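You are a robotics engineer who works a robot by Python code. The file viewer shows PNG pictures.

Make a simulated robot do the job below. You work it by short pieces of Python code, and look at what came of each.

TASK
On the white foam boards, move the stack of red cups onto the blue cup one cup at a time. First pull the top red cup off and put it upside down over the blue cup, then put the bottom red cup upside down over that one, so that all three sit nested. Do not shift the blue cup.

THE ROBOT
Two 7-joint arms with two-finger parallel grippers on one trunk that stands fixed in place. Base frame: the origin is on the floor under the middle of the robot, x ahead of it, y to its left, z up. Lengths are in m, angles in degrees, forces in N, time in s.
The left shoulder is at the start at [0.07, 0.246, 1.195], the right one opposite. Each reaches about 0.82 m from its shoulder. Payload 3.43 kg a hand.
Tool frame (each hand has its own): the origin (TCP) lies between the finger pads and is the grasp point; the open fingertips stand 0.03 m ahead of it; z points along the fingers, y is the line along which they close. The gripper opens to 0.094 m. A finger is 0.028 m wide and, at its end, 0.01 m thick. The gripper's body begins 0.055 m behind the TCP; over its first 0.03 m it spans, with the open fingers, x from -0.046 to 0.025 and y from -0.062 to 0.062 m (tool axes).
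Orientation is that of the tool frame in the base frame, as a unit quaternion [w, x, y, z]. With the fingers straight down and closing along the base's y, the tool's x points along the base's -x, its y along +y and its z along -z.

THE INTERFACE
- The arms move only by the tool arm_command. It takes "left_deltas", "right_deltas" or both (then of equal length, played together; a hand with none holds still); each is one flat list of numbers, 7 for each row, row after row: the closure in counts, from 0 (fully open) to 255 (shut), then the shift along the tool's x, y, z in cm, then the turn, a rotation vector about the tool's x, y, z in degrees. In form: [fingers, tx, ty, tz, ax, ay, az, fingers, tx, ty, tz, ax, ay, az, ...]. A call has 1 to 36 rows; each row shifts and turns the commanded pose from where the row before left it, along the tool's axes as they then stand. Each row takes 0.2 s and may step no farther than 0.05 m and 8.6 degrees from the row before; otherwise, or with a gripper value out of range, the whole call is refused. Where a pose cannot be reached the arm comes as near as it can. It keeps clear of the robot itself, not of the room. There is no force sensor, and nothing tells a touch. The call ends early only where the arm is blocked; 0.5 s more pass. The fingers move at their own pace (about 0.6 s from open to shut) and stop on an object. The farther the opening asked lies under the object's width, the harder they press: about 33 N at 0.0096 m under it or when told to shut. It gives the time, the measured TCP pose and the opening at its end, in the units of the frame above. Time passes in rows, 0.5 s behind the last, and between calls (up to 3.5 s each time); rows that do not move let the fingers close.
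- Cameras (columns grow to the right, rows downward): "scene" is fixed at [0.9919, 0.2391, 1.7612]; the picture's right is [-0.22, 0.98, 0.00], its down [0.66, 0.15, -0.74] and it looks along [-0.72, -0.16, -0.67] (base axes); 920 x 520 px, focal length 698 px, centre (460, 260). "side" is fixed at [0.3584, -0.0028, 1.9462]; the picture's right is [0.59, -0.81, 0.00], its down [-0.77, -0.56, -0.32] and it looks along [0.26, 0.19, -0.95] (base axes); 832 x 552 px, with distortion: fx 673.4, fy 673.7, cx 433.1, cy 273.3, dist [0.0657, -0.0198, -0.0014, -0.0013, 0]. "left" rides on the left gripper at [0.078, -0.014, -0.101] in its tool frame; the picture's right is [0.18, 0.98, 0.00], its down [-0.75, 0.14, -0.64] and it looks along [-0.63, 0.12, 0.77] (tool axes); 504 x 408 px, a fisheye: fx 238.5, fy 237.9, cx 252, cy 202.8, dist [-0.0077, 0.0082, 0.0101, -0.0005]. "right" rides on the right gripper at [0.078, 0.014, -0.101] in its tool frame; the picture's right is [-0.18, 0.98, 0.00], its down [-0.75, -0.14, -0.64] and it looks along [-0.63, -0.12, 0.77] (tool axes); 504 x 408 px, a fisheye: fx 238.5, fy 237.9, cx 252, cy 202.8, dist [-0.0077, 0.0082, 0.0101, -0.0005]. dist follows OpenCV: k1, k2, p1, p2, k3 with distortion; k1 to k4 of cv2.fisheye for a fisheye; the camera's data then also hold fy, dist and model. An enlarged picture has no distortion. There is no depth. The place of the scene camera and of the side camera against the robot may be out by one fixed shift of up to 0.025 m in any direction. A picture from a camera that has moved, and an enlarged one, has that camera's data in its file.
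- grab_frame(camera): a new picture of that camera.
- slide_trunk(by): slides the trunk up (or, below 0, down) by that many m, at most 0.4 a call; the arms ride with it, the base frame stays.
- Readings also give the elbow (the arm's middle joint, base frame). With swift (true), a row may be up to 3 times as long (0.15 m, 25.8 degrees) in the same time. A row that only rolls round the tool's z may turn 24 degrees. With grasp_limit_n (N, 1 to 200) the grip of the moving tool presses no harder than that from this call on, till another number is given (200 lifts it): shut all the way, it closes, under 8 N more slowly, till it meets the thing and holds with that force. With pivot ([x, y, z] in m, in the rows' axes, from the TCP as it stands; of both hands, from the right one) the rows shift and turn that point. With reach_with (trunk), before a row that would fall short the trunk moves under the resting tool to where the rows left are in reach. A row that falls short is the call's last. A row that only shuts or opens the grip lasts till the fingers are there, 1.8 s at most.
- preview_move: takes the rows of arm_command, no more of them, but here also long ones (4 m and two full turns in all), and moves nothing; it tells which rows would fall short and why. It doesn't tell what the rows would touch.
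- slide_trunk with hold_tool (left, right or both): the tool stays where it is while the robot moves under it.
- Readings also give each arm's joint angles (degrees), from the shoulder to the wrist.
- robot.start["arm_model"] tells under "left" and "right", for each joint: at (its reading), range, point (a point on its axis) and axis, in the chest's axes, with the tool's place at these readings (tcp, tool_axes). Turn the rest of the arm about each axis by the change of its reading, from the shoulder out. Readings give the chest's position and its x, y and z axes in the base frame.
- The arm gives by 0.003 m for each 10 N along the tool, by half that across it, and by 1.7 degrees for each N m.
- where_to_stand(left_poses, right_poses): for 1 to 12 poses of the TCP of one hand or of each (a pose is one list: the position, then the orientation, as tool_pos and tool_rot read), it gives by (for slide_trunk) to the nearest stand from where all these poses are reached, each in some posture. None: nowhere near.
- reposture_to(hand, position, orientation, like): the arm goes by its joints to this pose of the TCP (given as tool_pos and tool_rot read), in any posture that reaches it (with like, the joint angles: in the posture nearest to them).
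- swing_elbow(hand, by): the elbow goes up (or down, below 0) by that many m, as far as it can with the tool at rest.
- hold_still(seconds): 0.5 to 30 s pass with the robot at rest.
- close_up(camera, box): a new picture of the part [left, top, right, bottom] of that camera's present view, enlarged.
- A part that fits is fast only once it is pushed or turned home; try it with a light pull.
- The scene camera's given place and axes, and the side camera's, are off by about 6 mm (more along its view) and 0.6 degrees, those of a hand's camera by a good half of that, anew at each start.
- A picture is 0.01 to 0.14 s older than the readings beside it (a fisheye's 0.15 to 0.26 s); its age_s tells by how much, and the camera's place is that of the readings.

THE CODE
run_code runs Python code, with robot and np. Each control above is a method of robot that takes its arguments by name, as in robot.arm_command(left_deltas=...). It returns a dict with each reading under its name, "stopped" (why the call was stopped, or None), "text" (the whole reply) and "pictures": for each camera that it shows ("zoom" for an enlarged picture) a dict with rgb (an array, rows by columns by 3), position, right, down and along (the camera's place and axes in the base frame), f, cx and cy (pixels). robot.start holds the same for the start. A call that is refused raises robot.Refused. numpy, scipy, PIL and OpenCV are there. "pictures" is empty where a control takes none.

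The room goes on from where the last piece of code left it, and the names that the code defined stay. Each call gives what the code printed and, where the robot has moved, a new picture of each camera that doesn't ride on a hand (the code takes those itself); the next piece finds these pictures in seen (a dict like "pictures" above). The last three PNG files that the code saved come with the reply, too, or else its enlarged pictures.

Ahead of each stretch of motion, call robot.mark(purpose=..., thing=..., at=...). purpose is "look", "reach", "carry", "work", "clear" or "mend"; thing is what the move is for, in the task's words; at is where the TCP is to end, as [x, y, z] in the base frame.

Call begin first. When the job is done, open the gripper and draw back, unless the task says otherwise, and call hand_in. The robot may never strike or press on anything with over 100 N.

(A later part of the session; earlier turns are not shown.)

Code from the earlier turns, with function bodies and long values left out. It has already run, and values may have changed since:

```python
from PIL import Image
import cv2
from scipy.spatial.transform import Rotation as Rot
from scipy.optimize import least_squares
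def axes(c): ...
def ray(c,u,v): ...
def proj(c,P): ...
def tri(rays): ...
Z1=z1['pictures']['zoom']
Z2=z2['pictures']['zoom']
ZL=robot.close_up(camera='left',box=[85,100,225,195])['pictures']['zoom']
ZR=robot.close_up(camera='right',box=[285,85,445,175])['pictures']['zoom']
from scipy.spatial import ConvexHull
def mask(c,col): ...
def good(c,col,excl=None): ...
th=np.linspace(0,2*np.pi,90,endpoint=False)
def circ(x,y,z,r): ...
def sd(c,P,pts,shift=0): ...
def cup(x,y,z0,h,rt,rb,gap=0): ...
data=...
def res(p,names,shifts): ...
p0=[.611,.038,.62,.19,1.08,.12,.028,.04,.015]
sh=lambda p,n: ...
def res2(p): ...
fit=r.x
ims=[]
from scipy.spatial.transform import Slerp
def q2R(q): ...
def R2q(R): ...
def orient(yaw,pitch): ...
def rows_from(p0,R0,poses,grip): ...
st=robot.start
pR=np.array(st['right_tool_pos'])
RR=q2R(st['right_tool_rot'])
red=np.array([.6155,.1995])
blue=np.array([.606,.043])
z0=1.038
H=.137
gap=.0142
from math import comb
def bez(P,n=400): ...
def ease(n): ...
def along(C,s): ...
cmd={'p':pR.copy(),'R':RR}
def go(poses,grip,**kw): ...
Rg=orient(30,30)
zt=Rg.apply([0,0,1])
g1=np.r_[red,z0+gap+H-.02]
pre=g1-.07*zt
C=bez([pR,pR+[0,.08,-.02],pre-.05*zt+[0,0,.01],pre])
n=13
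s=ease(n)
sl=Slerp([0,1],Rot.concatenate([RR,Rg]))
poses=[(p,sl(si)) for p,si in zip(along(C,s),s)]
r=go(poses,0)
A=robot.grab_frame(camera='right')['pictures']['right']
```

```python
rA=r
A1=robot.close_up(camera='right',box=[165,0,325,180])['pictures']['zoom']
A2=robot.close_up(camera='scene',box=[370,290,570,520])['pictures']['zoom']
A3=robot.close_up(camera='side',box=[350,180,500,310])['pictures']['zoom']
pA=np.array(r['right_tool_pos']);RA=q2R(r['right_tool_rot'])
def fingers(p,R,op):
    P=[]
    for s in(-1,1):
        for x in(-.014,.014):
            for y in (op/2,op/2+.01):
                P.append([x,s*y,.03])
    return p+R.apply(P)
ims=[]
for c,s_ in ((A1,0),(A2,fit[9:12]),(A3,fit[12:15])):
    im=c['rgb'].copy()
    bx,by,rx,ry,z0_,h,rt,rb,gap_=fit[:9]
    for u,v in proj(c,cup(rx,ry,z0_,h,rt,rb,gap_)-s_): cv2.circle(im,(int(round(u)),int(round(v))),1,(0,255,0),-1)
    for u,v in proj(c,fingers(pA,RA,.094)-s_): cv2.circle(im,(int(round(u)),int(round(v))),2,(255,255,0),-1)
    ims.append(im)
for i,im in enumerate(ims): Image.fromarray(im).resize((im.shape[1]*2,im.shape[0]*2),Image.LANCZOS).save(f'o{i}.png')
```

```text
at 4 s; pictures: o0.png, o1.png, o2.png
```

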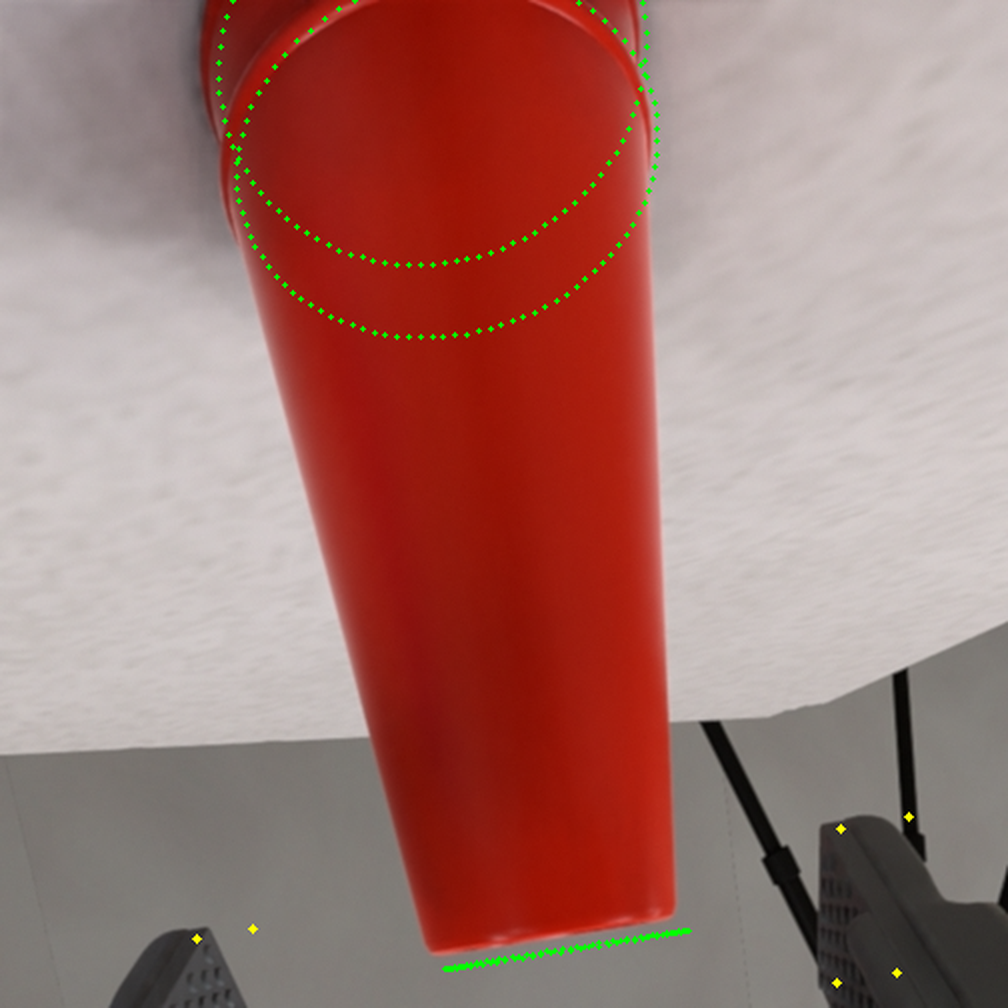

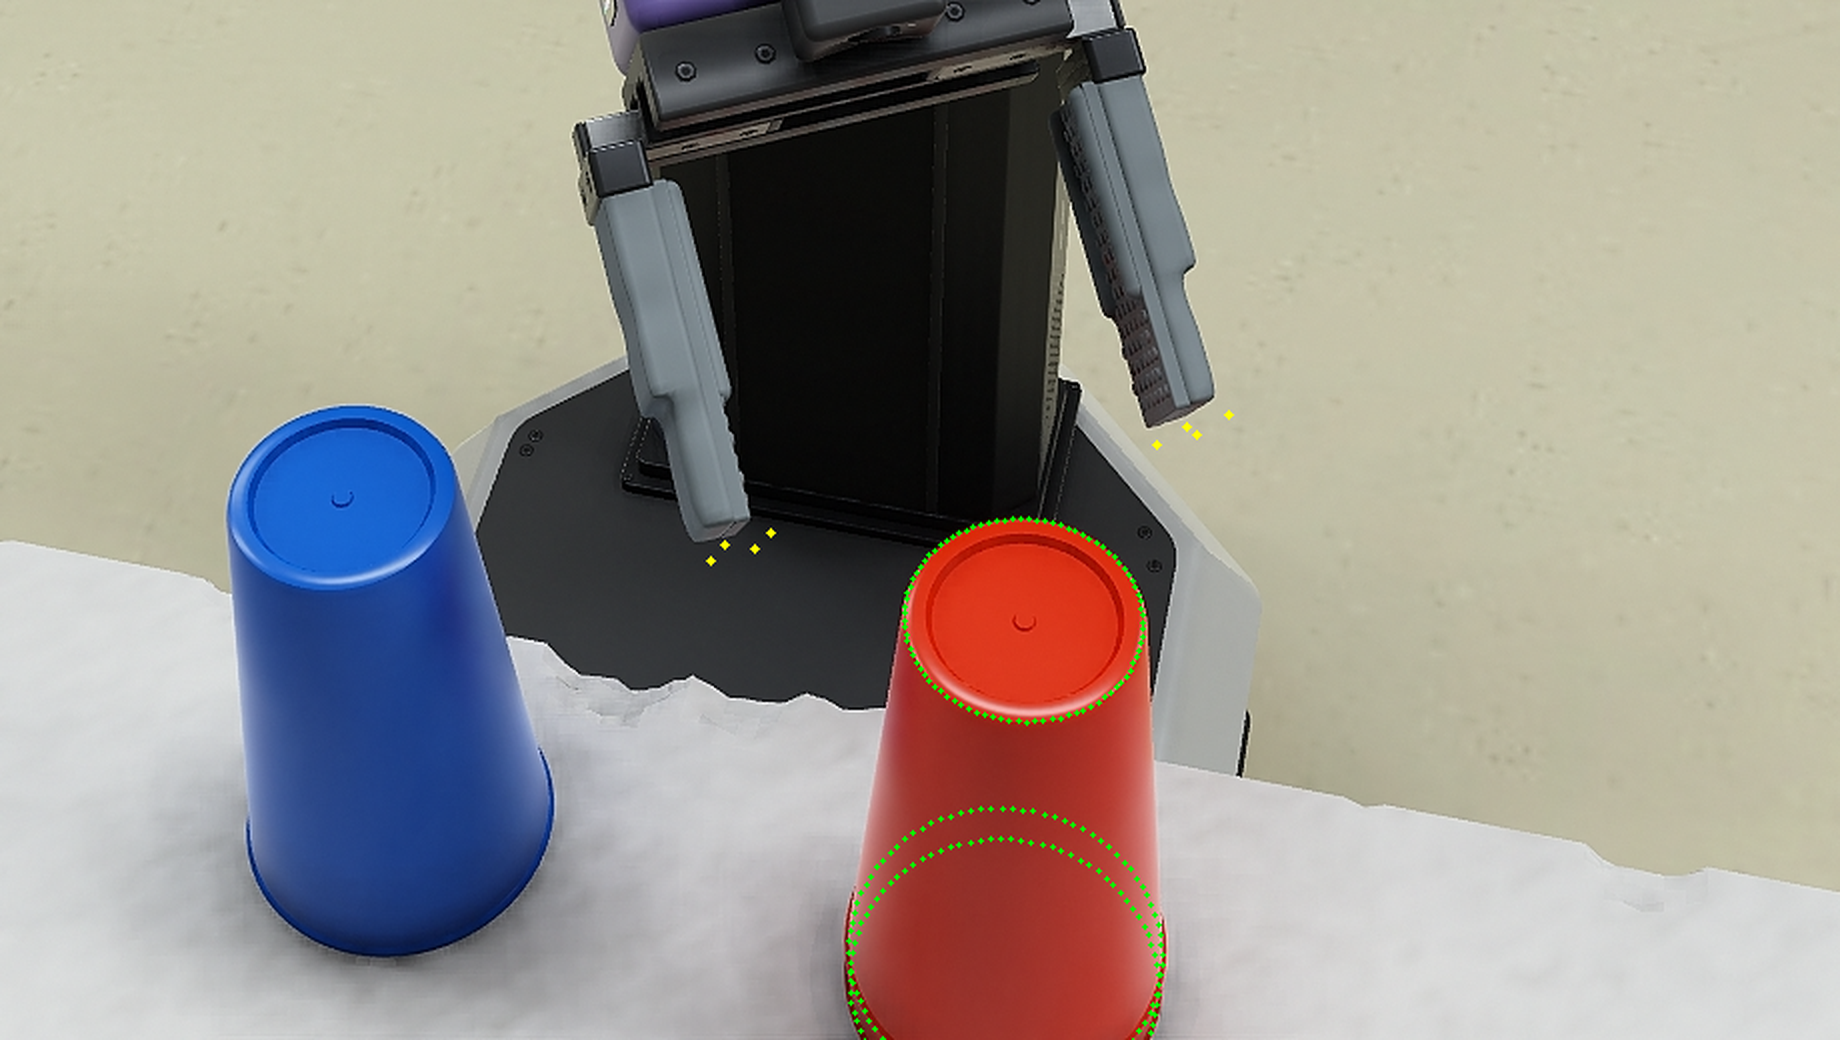

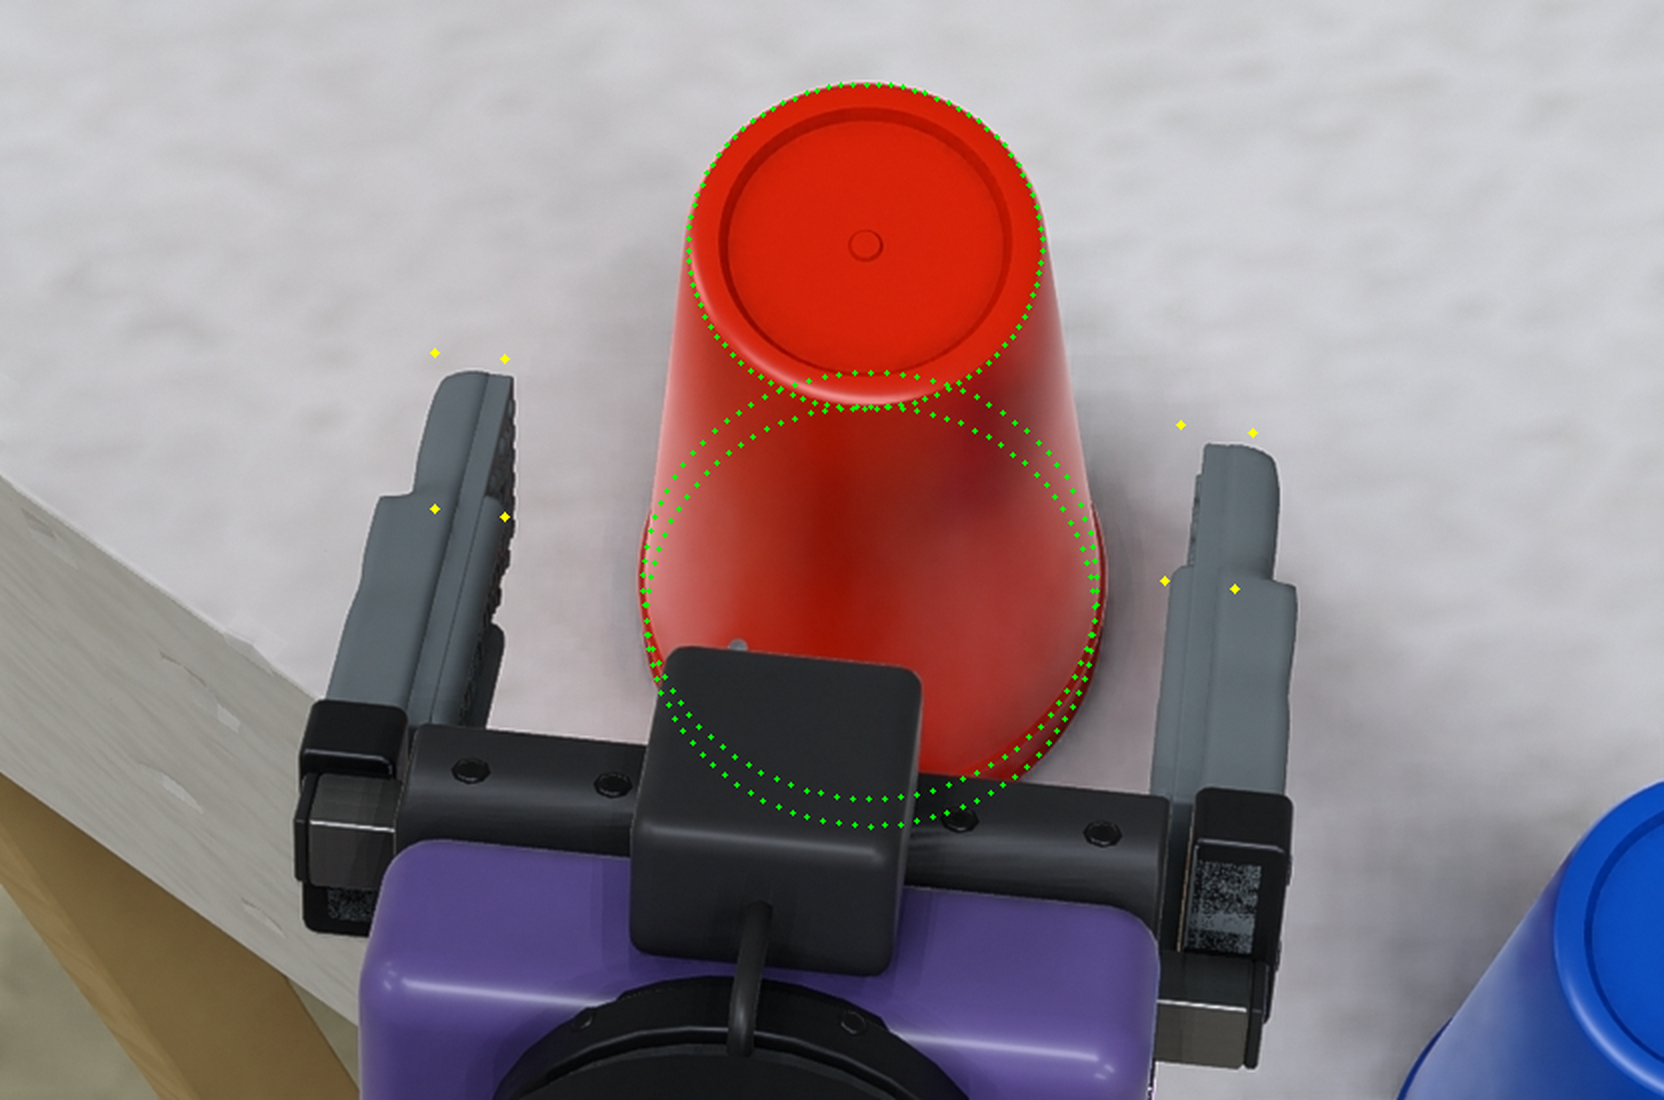

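```python
def mask(c,col):
    im=cv2.GaussianBlur(c['rgb'].astype(np.float32),(0,0),0.7)
    r,g,b=im[...,0],im[...,1],im[...,2]
    if col=='red': m=(r-g>0.22*r+8)&(b>g-0.17*r)&(b<g+0.2*r)
    else: m=(b-r>0.3*b+6)&(g>r+4)
    m=cv2.morphologyEx(m.astype(np.uint8),cv2.MORPH_CLOSE,np.ones((5,5),np.uint8))
    n,lab,st_,_=cv2.connectedComponentsWithStats(m)
    i=1+np.argmax(st_[1:,4]); m=(lab==i).astype(np.uint8)
    cs,_=cv2.findContours(m,cv2.RETR_EXTERNAL,cv2.CHAIN_APPROX_NONE)
    return m,max(cs,key=len)[:,0].astype(float)
def adj(c,d):
    # d: shift and turn in the camera's own axes
    M=axes(c); c2=dict(c); c2['position']=np.array(c['position'])+M.T@d[:3]
    M2=(M.T@Rot.from_rotvec(d[3:6]).as_matrix()).T
    c2['right'],c2['down'],c2['along']=M2; return c2
def hull_sd(c,P,pts):
    h=ConvexHull(proj(c,P)); return (pts@h.equations[:,:2].T+h.equations[:,2]).max(1)
def cup_sd(c,pts,x,y,z,h,rt,rb,rl,hl=.003):
    a=hull_sd(c,np.vstack([circ(x,y,z,rb),circ(x,y,z+h-.0015,rt),circ(x,y,z+h,rt-.0015)]),pts)
    b=hull_sd(c,np.vstack([circ(x,y,z,rl),circ(x,y,z+hl,rl)]),pts)
    return np.minimum(a,b)
A4=robot.close_up(camera='right',box=[40,10,200,200])['pictures']['zoom']
views=[('scene',Z1,good(Z1,'blue'),good(Z1,'red')),('side',Z2,good(Z2,'blue'),good(Z2,'red')),
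 ('left',ZL,good(ZL,'blue'),good(ZL,'red',lambda p:(p[:,0]<372)&(p[:,1]>245))),
 ('right',ZR,good(ZR,'blue',lambda p:(p[:,1]>300)&(p[:,0]>76)&(p[:,0]<146)),good(ZR,'red')),
 ('right',A1,None,good(A1,'red')),
 ('right',A,good(A,'blue',lambda p:(np.hypot(p[:,0]-252,p[:,1]-203)>250)|(p[:,0]<30)&(p[:,1]<150)),None)]
ci={'scene':0,'side':1,'left':2,'right':3}
def cam(p,n,c): return adj(c,p[12+6*ci[n]:18+6*ci[n]])
def resB(p,show=False):
    bx,by,rx,ry,z0,h,rt,rb,rl,gap,hw,ho=p[:12]; out=[]
    for n,c,pb,pr in views:
        c2=cam(p,n,c)
        if pb is not None: 
            e=cup_sd(c2,pb,bx,by,z0,h,rt,rb,rl)+.3; out.append(e*.3)
            if show: print(n,'blue',e.mean().round(2),e.std().round(2))
        if pr is not None: 
            e=np.minimum(cup_sd(c2,pr,rx,ry,z0,h,rt,rb,rl),cup_sd(c2,pr,rx,ry,z0+gap,h,rt,rb,rl))+.3; out.append(e*.3)
            if show: print(n,'red',e.mean().round(2),e.std().round(2))
    T=lambda P:pA+RA.apply(P)
    f=[(proj(cam(p,'scene',A2),T([[-hw,-ho,.03],[-hw,ho,.03],[hw,ho,.03]]))-np.array([[747,518],[1173,407],[1147,427]])/2).ravel()/1.5,
       (proj(cam(p,'side',A3),T([[-hw,ho,.03],[-hw,-ho,.03]]))-np.array([[512,377],[1205,445]])/2).ravel()/2,
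       (proj(cam(p,'right',A1),T([[hw,-ho,.03],[hw,ho,.03]]))-np.array([[205,928],[821,825]])/2).ravel()/2]
    if show: print([x.round(1) for x in f])
    out+=f
    d=p[12:].reshape(4,6)
    w0=axes(Z1).T@d[0,:3];w1=axes(Z2).T@d[1,:3]
    out+=[(w0+w1)/2/.012,(w0-w1)/.008,d[:2,3:].ravel()/np.radians(.5),d[2:,:3].ravel()/.0025,d[2:,3:].ravel()/np.radians(.3)]
    return np.concatenate(out)
pB=np.r_[.606,.043,.6155,.199,1.038,.137,.0255,.0365,.038,.0142,.009,.048,np.zeros(24)]
rb_=least_squares(resB,pB,loss='soft_l1',x_scale=.001);pB=rb_.x
print(pB[:12].round(4));print(pB[12:].reshape(4,6).round(4));resB(pB,True)
cov=np.linalg.inv(rb_.jac.T@rb_.jac);print(np.sqrt(np.diag(cov))[:12].round(4))
```

```text
[0.6068 0.0476 0.6159 0.2031 1.0395 0.1332 0.0255 0.0358 0.0377 0.0157
 0.013  0.0478]
[[ 0.0142  0.0225  0.0004  0.01    0.0003 -0.0033]
 [-0.0078  0.0119  0.0152  0.0064 -0.0023  0.0011]
 [ 0.0005 -0.0005  0.0063 -0.0006  0.0002  0.0016]
 [ 0.0038 -0.0004  0.0068  0.0028  0.0105 -0.0029]]
scene blue -0.19 1.44
scene red 0.36 1.14
side blue -0.33 1.55
side red 0.13 0.76
left blue -0.23 0.73
left red 0.34 0.41
right blue -1.02 0.71
right red 0.16 0.52
right red -0.06 0.78
right blue 0.13 4.34
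[array([ 0.8, -1. ,  0.5,  0.5, -0.3,  0.4]), array([ 0.2,  0.1, -0.2, -0.3]), array([-0.8,  0.5,  0.8,  0.3])]
[0.0006 0.0006 0.0004 0.0003 0.0009 0.0007 0.0001 0.0002 0.0001 0.0005
 0.0005 0.0003]
at 4 s; pictures: 020_zoom.png
```

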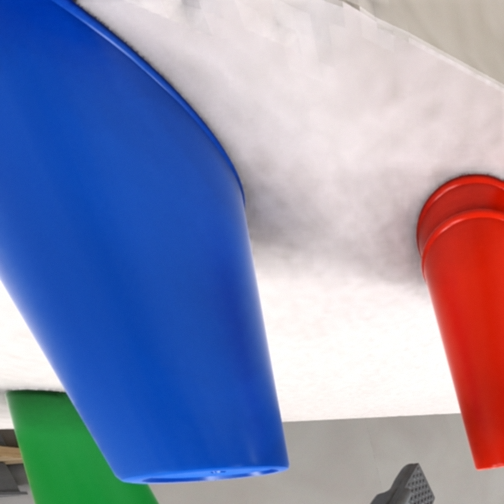

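```python
views[5]=('right',A4,good(A4,'blue'),good(A4,'red'))
rb_=least_squares(resB,pB,loss='soft_l1',x_scale=.001);pB=rb_.x
print(pB[:12].round(4));print(pB[12:].reshape(4,6).round(4));resB(pB,True)
print('red in tool',RA.inv().apply(np.r_[pB[2:4],pB[4]+pB[5]+pB[9]-.02]-pA).round(4))
```

```text
[0.6061 0.0472 0.6153 0.2029 1.0382 0.1344 0.0258 0.0361 0.038  0.0156
 0.0129 0.0483]
[[ 0.0112  0.016  -0.0009  0.0021  0.0051 -0.0007]
 [-0.0073  0.008   0.0123  0.001  -0.0033  0.0029]
 [ 0.0008 -0.0002  0.0036  0.0006  0.0018  0.0016]
 [ 0.0053  0.0014  0.004   0.009   0.0024 -0.0033]]
scene blue -0.57 1.48
scene red 0.01 1.19
side blue -0.59 1.65
side red -0.11 0.81
left blue -0.49 0.72
left red 0.35 0.42
right blue -0.8 0.96
right red 0.01 0.69
right red 0.57 0.8
right blue 5.78 16.99
right red 0.09 0.5
[array([ 0.4,  0.7,  0.7,  1.2, -0. ,  0.7]), array([-0. ,  0.2,  0.6, -0.4]), array([ 0.1,  0.3, -0.5,  0. ])]
red in tool [0.0002 0.003  0.0733]
at 4 s; pictures: none, as the robot has not moved
```

```python
red=np.array([.6156,.2030]);top2=1.188
corr=np.array([.001,.0004,-.001])
g1=np.r_[red,top2-.02]+corr
C=bez([cmd['p'],g1-.035*zt,g1]);n=5
poses=[(p,Rg) for p in along(C,ease(n))]+[(g1,Rg)]*2
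robot.mark(purpose='reach',thing='top red cup',at=[float(x) for x in g1])
r=go(poses,[0,0,0,20,40,40,255],grasp_limit_n=10)
rG=r
B=robot.grab_frame(camera='right')['pictures']['right']
B1=robot.close_up(camera='right',box=[150,0,350,280])['pictures']['zoom']
B2=robot.close_up(camera='scene',box=[400,360,590,520])['pictures']['zoom']
B3=robot.close_up(camera='side',box=[350,170,500,300])['pictures']['zoom']
```

```text
stopped None t 6.9 pos [0.6161, 0.2022, 1.1685] err mm [-0.5 -1.2  1.5] rot err [ 0.2  -0.25  0.14] open 0.0593 joints [130.6, -16.0, 50.6, 68.9, -86.9, -31.2, 84.6] elbow [0.2899, -0.143, 1.3584]
at 7 s; pictures: scene, side, 023_zoom.png, 024_zoom.png, 025_zoom.png
```

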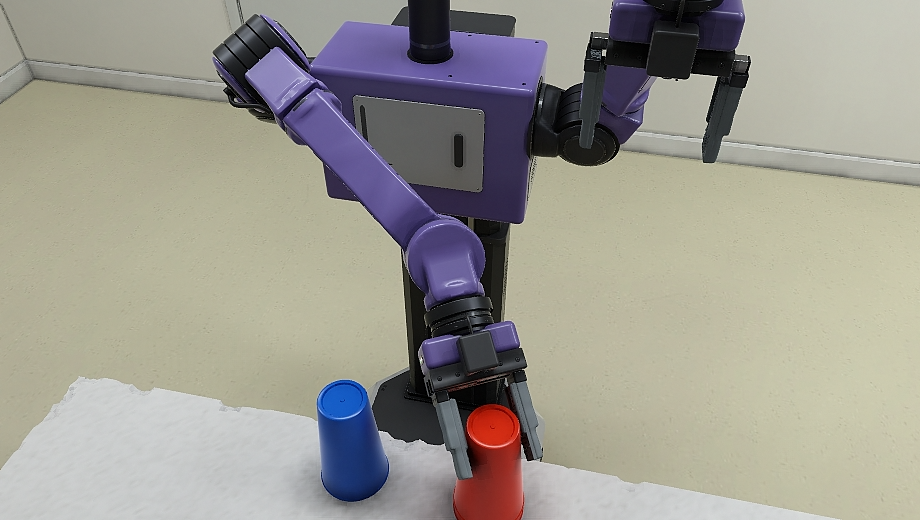

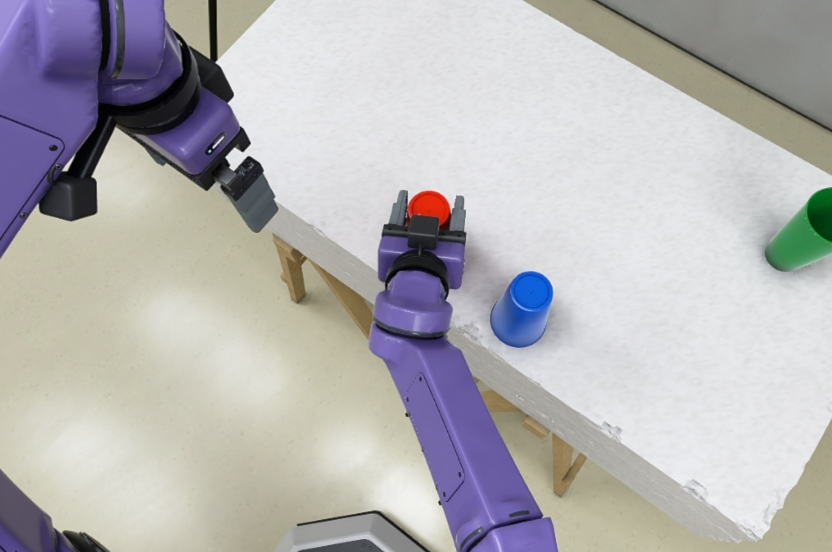

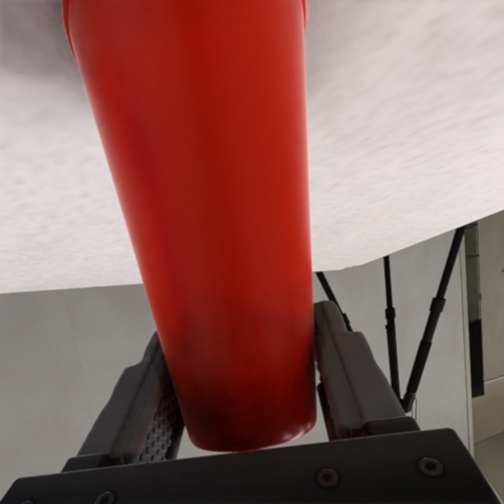

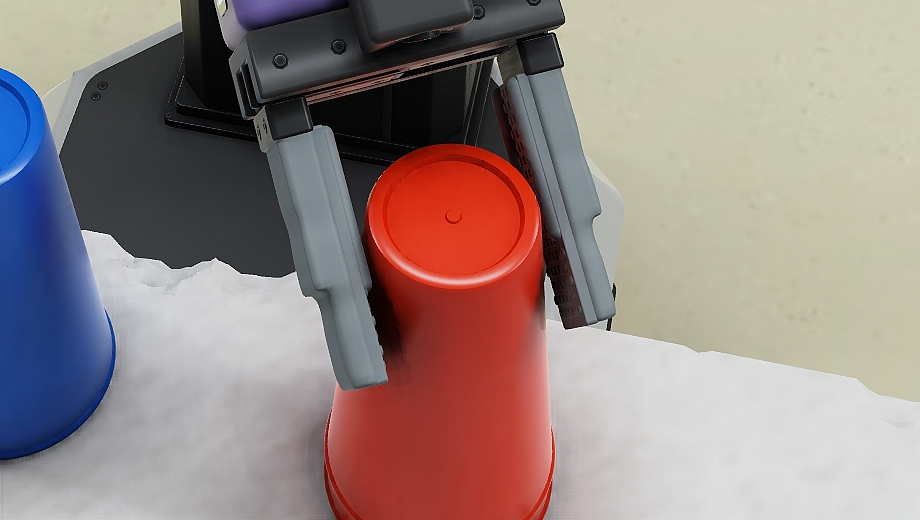

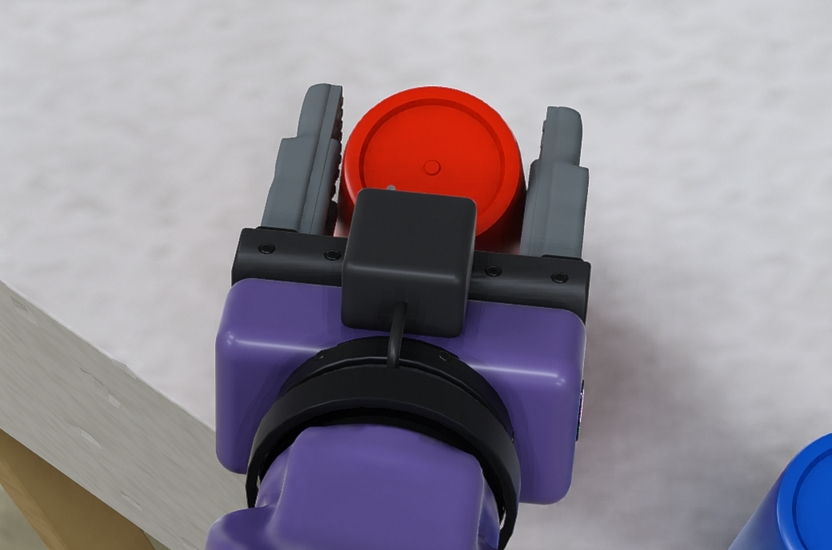

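```python
robot.mark(purpose='work',thing='top red cup',at=[float(x) for x in g1+[0,0,.025]])
poses=[(g1+[0,0,.025*s],Rg) for s in ease(4)]
r=go(poses,255)
C1=robot.close_up(camera='right',box=[130,0,370,280])['pictures']['zoom']
C2=robot.close_up(camera='scene',box=[400,360,590,520])['pictures']['zoom']
```

```text
stopped None t 8.5 pos [0.6166, 0.2026, 1.1932] err mm [ 0.  -0.8  1.2] rot err [ 0.2  -0.25  0.14] open 0.0586 joints [131.3, -14.8, 53.0, 67.3, -81.5, -33.4, 78.6] elbow [0.2886, -0.1503, 1.3621]
at 9 s; pictures: scene, side, 028_zoom.png, 029_zoom.png
```

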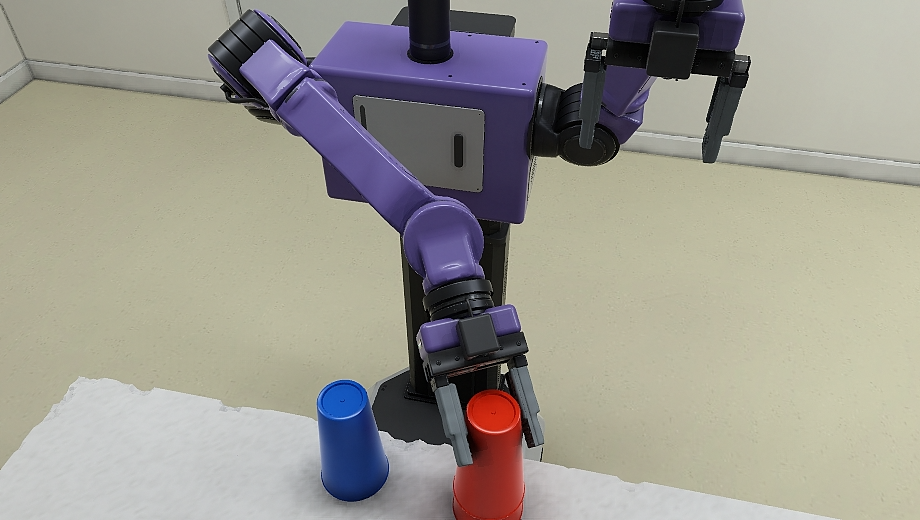

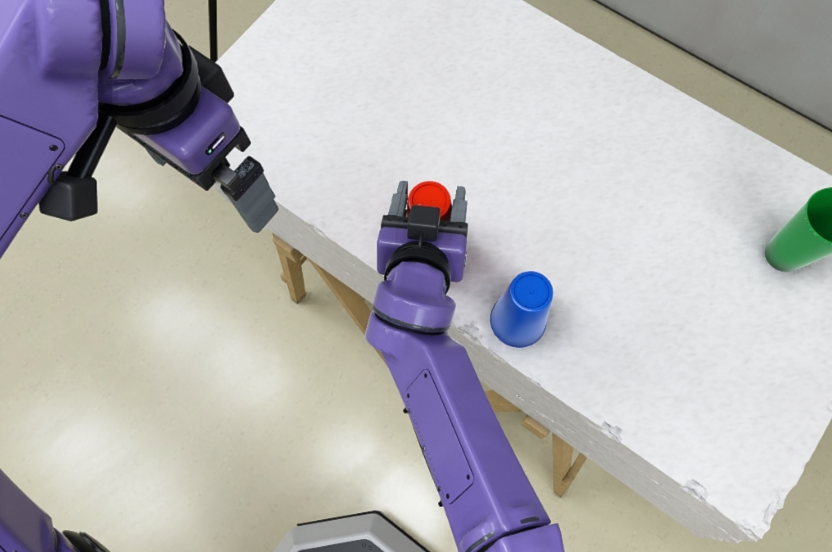

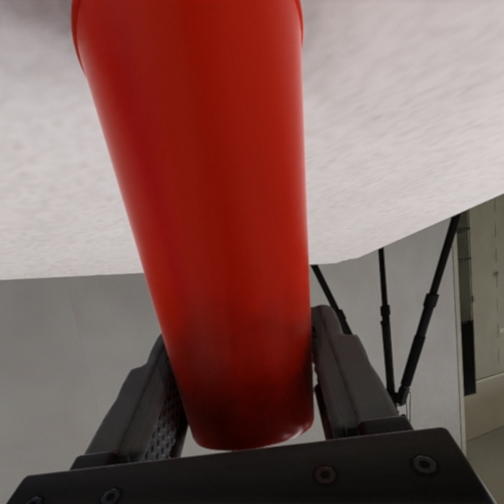

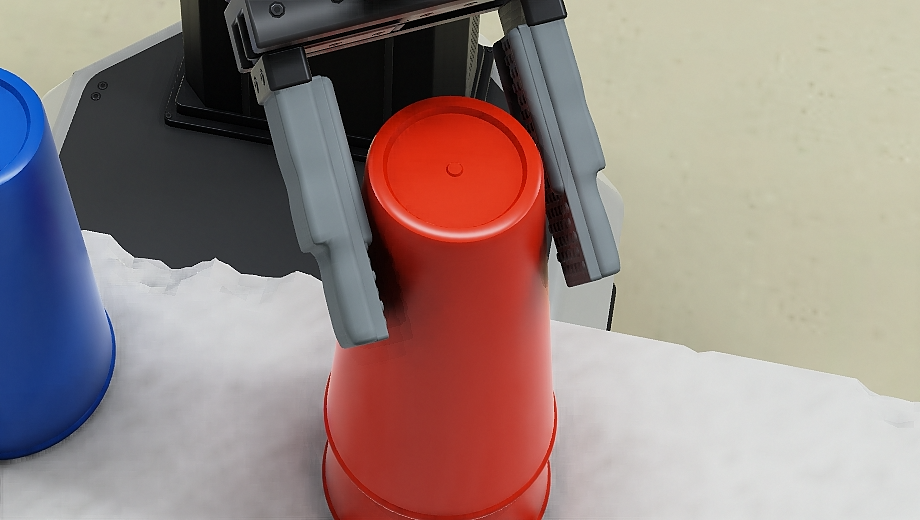

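```python
blue=np.array([.6063,.0473])
off=g1[:2]-red
def arc(p0,p1,zlow0,zlow1,ztop):
    a=np.r_[p0[:2],zlow0];b=np.r_[p1[:2],zlow1]
    h=(ztop-(zlow0+zlow1)/8)/.75
    return np.vstack([np.linspace(p0,a,60),bez([a,np.r_[a[:2],h],np.r_[b[:2],h],b]),np.linspace(b,p1,60)])
place1=np.r_[blue+off,g1[2]]
hov=place1+[0,0,.133]
C=arc(cmd['p'],hov,g1[2]+.125,g1[2]+.134,g1[2]+.16)
poses=[(p,Rg) for p in along(C,ease(14))]
print(np.array([p-g1 for p,_ in poses]).round(3))
pv=robot.preview_move(right_deltas=rows_from(cmd['p'],cmd['R'],poses,255));print(pv['text'])
if 'every row is in reach' in pv['text']:
    robot.mark(purpose='carry',thing='top red cup',at=[float(x) for x in place1])
    r=go(poses,255);rH=r
    D1=robot.close_up(camera='right',box=[130,0,370,280])['pictures']['zoom']
    D2=robot.close_up(camera='scene',box=[240,260,560,520])['pictures']['zoom']
    D3=robot.close_up(camera='left',box=[85,100,225,215])['pictures']['zoom']
```

```text
[[ 0.     0.     0.029]
 [ 0.     0.     0.041]
 [ 0.     0.     0.058]
 [ 0.     0.     0.081]
 [ 0.     0.     0.107]
 [-0.    -0.003  0.135]
 [-0.002 -0.027  0.152]
 [-0.003 -0.056  0.158]
 [-0.005 -0.085  0.16 ]
 [-0.007 -0.111  0.158]
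 [-0.008 -0.133  0.154]
 [-0.009 -0.149  0.146]
 [-0.009 -0.155  0.137]
 [-0.009 -0.156  0.133]]
every row is in reach
stopped None t 11.8 pos [0.606, 0.0466, 1.3026] err mm [-1.3 -1.1  2.6] rot err [ 0.2  -0.25  0.14] open 0.0586 joints [140.7, 16.5, 60.8, 88.5, -73.8, -40.6, 61.6] elbow [0.2596, -0.3044, 1.4026]
at 12 s; pictures: scene, side, 033_zoom.png, 034_zoom.png, 035_zoom.png
```

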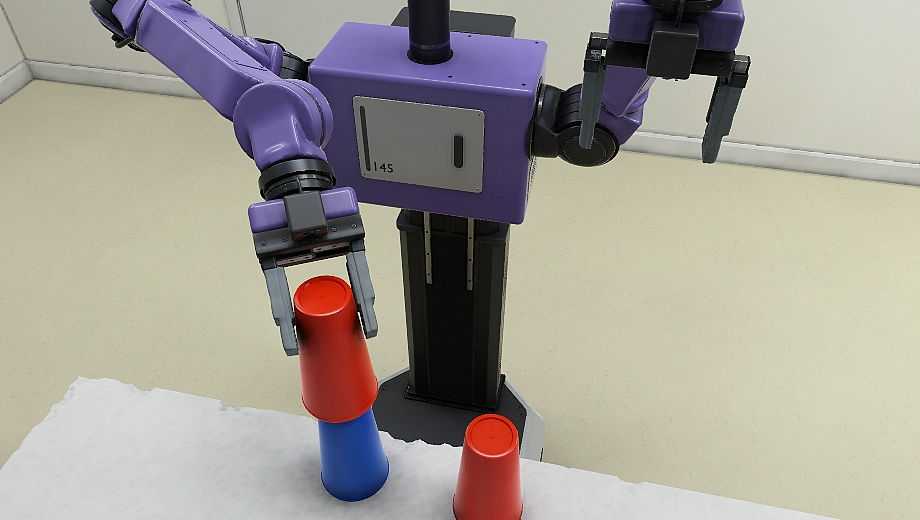

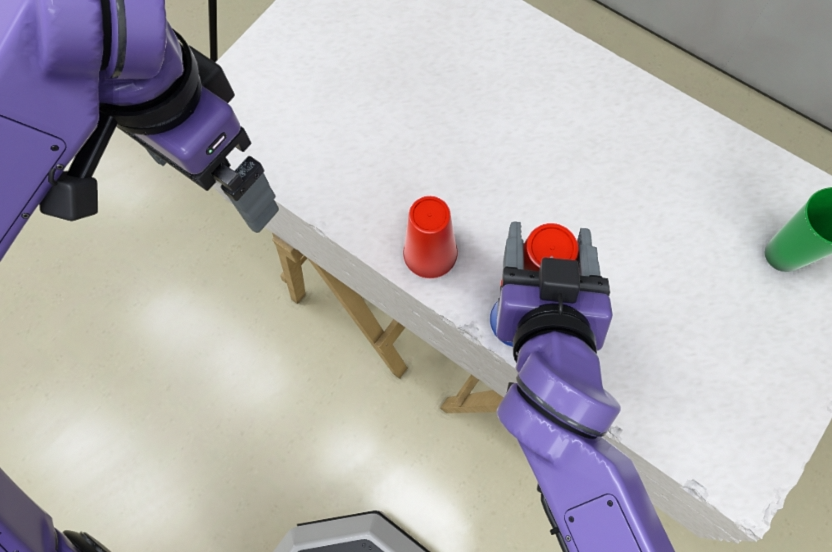

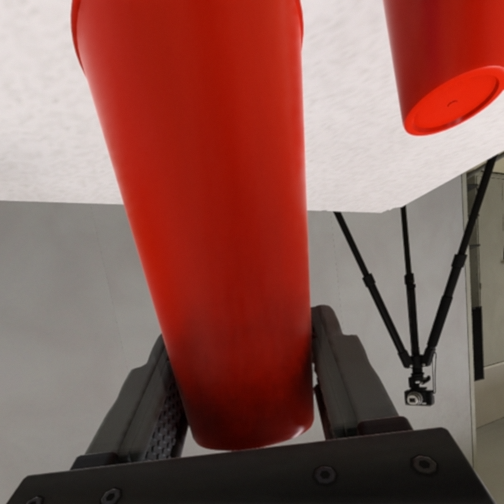

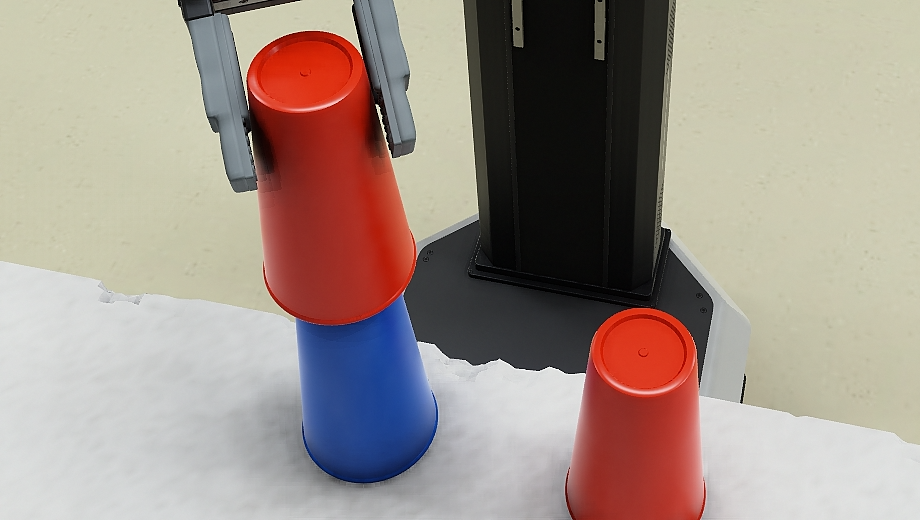

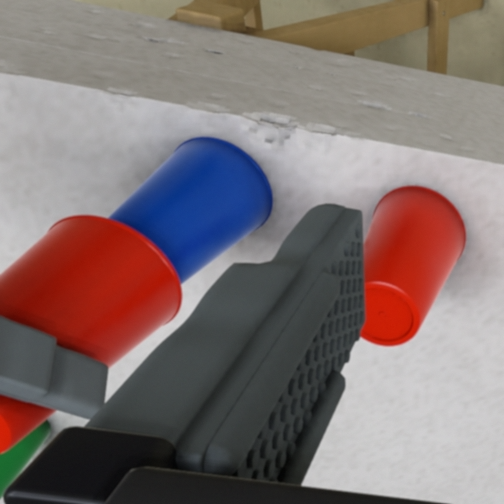

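```python
def comp_at(c,col,seed):
    im=cv2.GaussianBlur(c['rgb'].astype(np.float32),(0,0),0.7)
    r,g,b=im[...,0],im[...,1],im[...,2]
    if col=='red': m=(r-g>0.22*r+8)&(b>g-0.17*r)&(b<g+0.2*r)
    else: m=(b-r>0.3*b+6)&(g>r+4)&(b>g+15)
    m=cv2.morphologyEx(m.astype(np.uint8),cv2.MORPH_CLOSE,np.ones((5,5),np.uint8))
    n,lab=cv2.connectedComponents(m); m=(lab==lab[seed[1],seed[0]]).astype(np.uint8)
    cs,_=cv2.findContours(m,cv2.RETR_EXTERNAL,cv2.CHAIN_APPROX_NONE)
    cn=max(cs,key=len)[:,0].astype(float);Hh,W=m.shape
    return cn[(cn[:,0]>2)&(cn[:,0]<W-3)&(cn[:,1]>2)&(cn[:,1]<Hh-3)][::3]
hh,rt,rb,rl=pB[5:9]
def cup_sd2(c,pts,q):
    R=Rot.from_rotvec([q[3],q[4],0]);T=lambda P:R.apply(P)+q[:3]
    a=hull_sd(c,T(np.vstack([circ(0,0,0,rb),circ(0,0,hh-.0015,rt),circ(0,0,hh,rt-.0015)])),pts)
    b=hull_sd(c,T(np.vstack([circ(0,0,0,rl),circ(0,0,.003,rl)])),pts)
    return np.minimum(a,b)+.3
def fitcup(obs,q0,tilt=True):
    def f(q): return np.concatenate([cup_sd2(cam(pB,n,c),pts,q) for n,c,pts in obs]+[q[3:]*(0 if tilt else 1e5)])
    r=least_squares(f,np.r_[q0,0,0],loss='cauchy',x_scale=.001);q=r.x
    tp=Rot.from_rotvec([q[3],q[4],0]).apply([0,0,hh])+q[:3]
    print('mouth',q[:3].round(4),'top',tp.round(4),'tilt',np.degrees(q[3:]).round(2),'med res',[np.median(abs(cup_sd2(cam(pB,n,c),pts,q))).round(2) for n,c,pts in obs])
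    return q
p1=comp_at(D1,'red',(220,150));p1=p1[(p1[:,1]<320)|(p1[:,1]>425)]
p2=comp_at(D2,'red',(330,220));p2=p2[(p2[:,1]<80)|(p2[:,1]>195)]
p3=comp_at(D3,'red',(90,280));p3=p3[(p3[:,1]<315)|(p3[:,0]>120)]
q=fitcup([('right',D1,p1),('scene',D2,p2),('left',D3,p3)],np.r_[blue,1.188])
q=fitcup([('scene',D2,p2),('left',D3,p3)],np.r_[blue,1.188])
print('blue');
qb=fitcup([('scene',Z1,good(Z1,'blue')),('left',ZL,good(ZL,'blue'))],np.r_[blue,1.038],False)
qb=fitcup([('scene',Z1,good(Z1,'blue')),('side',Z2,good(Z2,'blue')),('left',ZL,good(ZL,'blue')),('right',A4,comp_at(A4,'blue',(150,250)))],np.r_[blue,1.038],True)
print('red2')
E=robot.close_up(camera='side',box=[380,170,580,360])['pictures']['zoom']
p4=comp_at(D3,'red',(420,250));p4=p4[(p4[:,0]>372)|(p4[:,1]<220)]
q2=fitcup([('scene',D2,comp_at(D2,'red',(635,450))),('side',E,comp_at(E,'red',(270,220))),('left',D3,p4),('right',D1,comp_at(D1,'red',(450,40)))],np.r_[red,1.038],True)
```

```text
mouth [0.6044 0.0475 1.1859] top [0.6043 0.0474 1.3204] tilt [ 0.02 -0.04] med res [np.float64(0.69), np.float64(2.7), np.float64(2.2)]
mouth [0.6058 0.0462 1.1869] top [0.6064 0.0463 1.3214] tilt [-0.05  0.29] med res [np.float64(0.46), np.float64(0.99)]
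blue
mouth [0.6061 0.0472 1.0384] top [0.6061 0.0472 1.1728] tilt [-0.  0.] med res [np.float64(0.64), np.float64(0.54)]
mouth [0.6061 0.0473 1.0383] top [0.6065 0.0474 1.1727] tilt [-0.05  0.18] med res [np.float64(0.78), np.float64(0.5), np.float64(0.53), np.float64(0.64)]
red2
mouth [0.6151 0.2023 1.0384] top [0.6149 0.2021 1.1728] tilt [ 0.08 -0.07] med res [np.float64(0.75), np.float64(0.45), np.float64(0.36), np.float64(3.35)]
at 12 s; pictures: 037_zoom.png
```

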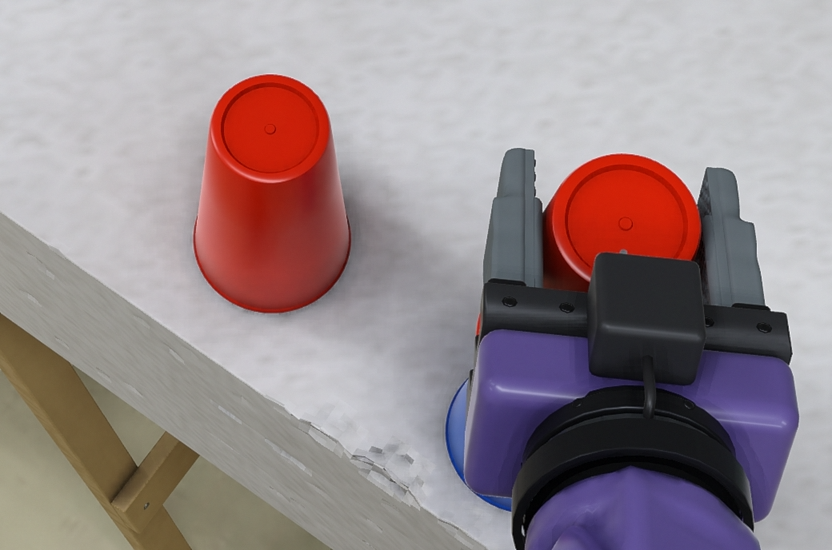

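```python
place1=np.r_[hov[:2]+[.0006,.0006],g1[2]+.0005]
p0=cmd['p'].copy()
S=[.04,.14,.29,.46,.62,.76,.87,.94,.98,1]
poses=[(np.r_[p0[:2]+(place1[:2]-p0[:2])*min(1,3*s),p0[2]+(place1[2]-p0[2])*s],Rg) for s in S]
robot.mark(purpose='carry',thing='top red cup',at=[float(x) for x in place1])
r=go(poses,255)
F1=robot.close_up(camera='scene',box=[290,360,550,520])['pictures']['zoom']
F2=robot.close_up(camera='left',box=[85,100,225,195])['pictures']['zoom']
```

```text
stopped None t 14.2 pos [0.6063, 0.0454, 1.171] err mm [-1.6 -2.9  3.5] rot err [ 0.24 -0.2  -0.01] open 0.0588 joints [133.7, 15.0, 52.5, 98.8, -109.7, -32.4, 92.1] elbow [0.2889, -0.2981, 1.3774]
at 14 s; pictures: scene, side, 039_zoom.png, 040_zoom.png
```

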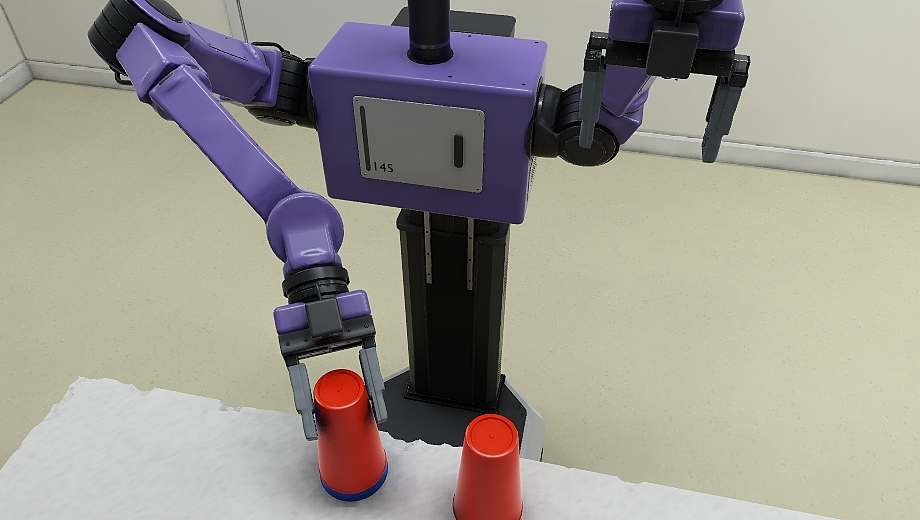

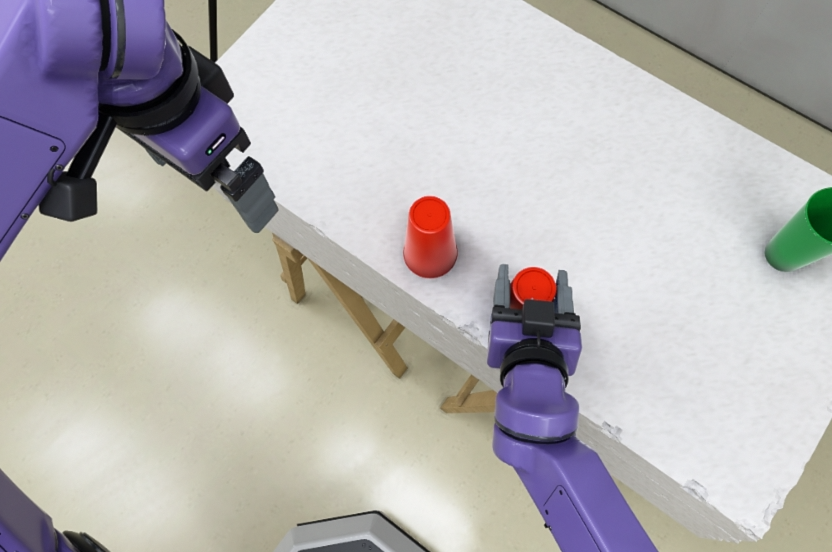

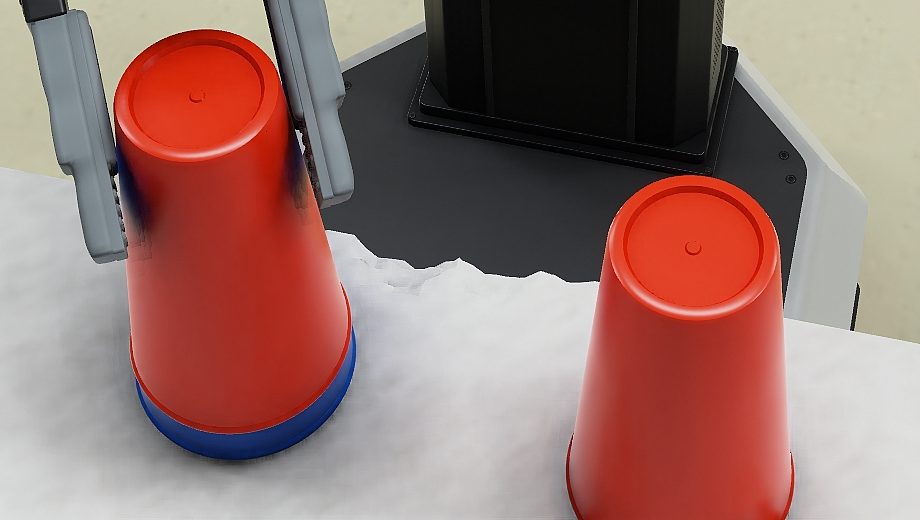

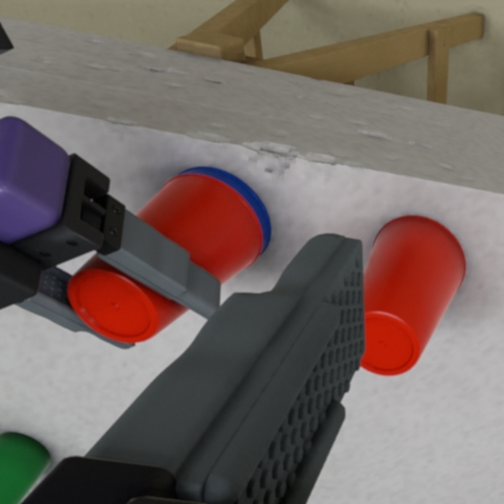

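```python
p2=comp_at(F1,'red',(240,300));p2=p2[(p2[:,1]<130)|(p2[:,1]>270)]
p3=comp_at(F2,'red',(215,215));p3=p3[(p3[:,1]<200)|(p3[:,0]>225)]
p4=comp_at(F2,'red',(115,305));p4=p4[(p4[:,1]>300)&(p4[:,0]<160)]
q=fitcup([('scene',F1,p2),('left',F2,np.vstack([p3,p4]))],np.r_[blue,1.056])
def low(pts,k): 
    return pts[k(pts)]
def blue_xy(cs,cl):
    ps=comp_at(cs,'blue',(235,450));pl=comp_at(cl,'blue',(243,184))
    # keep only the outer outline: points with no red close by
    def nored(c,pts):
        im=c['rgb'].astype(int);m=((im[...,0]-im[...,1])>50).astype(np.uint8);d=cv2.distanceTransform(1-m,cv2.DIST_L2,3)
        return pts[d[pts[:,1].astype(int),pts[:,0].astype(int)]>4]
    obs=[('scene',cs,nored(cs,ps)),('left',cl,nored(cl,pl))]
    f=lambda x:np.concatenate([cup_sd2(cam(pB,n,c),pts,np.r_[x,1.0383,0,0]) for n,c,pts in obs])
    return least_squares(f,blue,loss='cauchy',x_scale=.001).x
b0=blue_xy(Z1,ZL);b1=blue_xy(F1,F2);print(b0,b1,(b1-b0)*1000)
```

```text
mouth [0.6064 0.0459 1.0563] top [0.6073 0.046  1.1907] tilt [-0.05  0.37] med res [np.float64(0.47), np.float64(0.65)]
[0.60604011 0.04715719] [0.6061576  0.04583264] [ 0.11749202 -1.32455222]
at 14 s; pictures: none, as the robot has not moved
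```

```python
def boxpts(lo,hi,n=5):
    return np.stack(np.meshgrid(*[np.linspace(a,b,n) for a,b in zip(lo,hi)]),-1).reshape(-1,3)
HP=np.vstack([boxpts([-.014,.047,-.055],[.014,.062,.03],7),boxpts([-.014,-.062,-.055],[.014,-.047,.03],7),boxpts([-.046,-.062,-.13],[.025,.062,-.055],9),boxpts([.055,-.012,-.13],[.105,.04,-.08])])
def clear(C,R,cups):
    out=[]
    for xy,top in cups:
        m=9
        for p in C:
            P=p+R.apply(HP);rad=np.linalg.norm(P[:,:2]-xy,axis=1)-(.026+np.clip(top-P[:,2],0,1)*.08);dz=P[:,2]-top
            d=np.where(dz>0,np.hypot(np.maximum(rad,0),dz),rad);m=min(m,d.min())
        out.append(round(m,4))
    return out
seat1=place1+[0,.001,-.0025]
u=np.array([np.cos(np.radians(30)),np.sin(np.radians(30)),0])
back=seat1-.055*u+[0,0,.06]
red2=np.array([.6151,.2023]);g2=np.r_[red2+[.0008,.0012],1.1728-.02-.0013]
C1_=bez([seat1,seat1-.03*zt,back])
C2_=bez([back,back+[0,.07,.012],g2-.08*zt+[0,0,.02],g2-.06*zt,g2])
cups=[(blue,1.189),(red2,1.173)]
print(clear(C1_[::10],Rg,cups),clear(C2_[::8],Rg,cups))
robot.mark(purpose='carry',thing='top red cup',at=[float(x) for x in seat1])
r=go([(seat1,Rg)],255)
robot.mark(purpose='clear',thing='top red cup',at=[float(x) for x in back])
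r=go([(seat1,Rg)]+[(p,Rg) for p in along(C1_,ease(5))],0)
G1=robot.close_up(camera='scene',box=[290,360,550,520])['pictures']['zoom']
```

```text
[np.float64(0.017), np.float64(0.0565)] [np.float64(0.0026), np.float64(0.0174)]
stopped None t 14.6 pos [0.6066, 0.0465, 1.1695] err mm [-1.3 -2.8  4.5] rot err [ 0.3  -0.22  0.08] open 0.0589 joints [133.4, 14.9, 52.6, 98.8, -110.2, -32.6, 92.6] elbow [0.2889, -0.2995, 1.3777]
stopped None t 16.5 pos [0.5585, 0.0197, 1.2251] err mm [-1.8 -2.1  0.1] rot err [ 0.24 -0.2  -0.01] open 0.0938 joints [145.8, 21.7, 52.7, 109.2, -98.2, -34.4, 86.8] elbow [0.2402, -0.3317, 1.4136]
at 16 s; pictures: scene, side, 044_zoom.png
```

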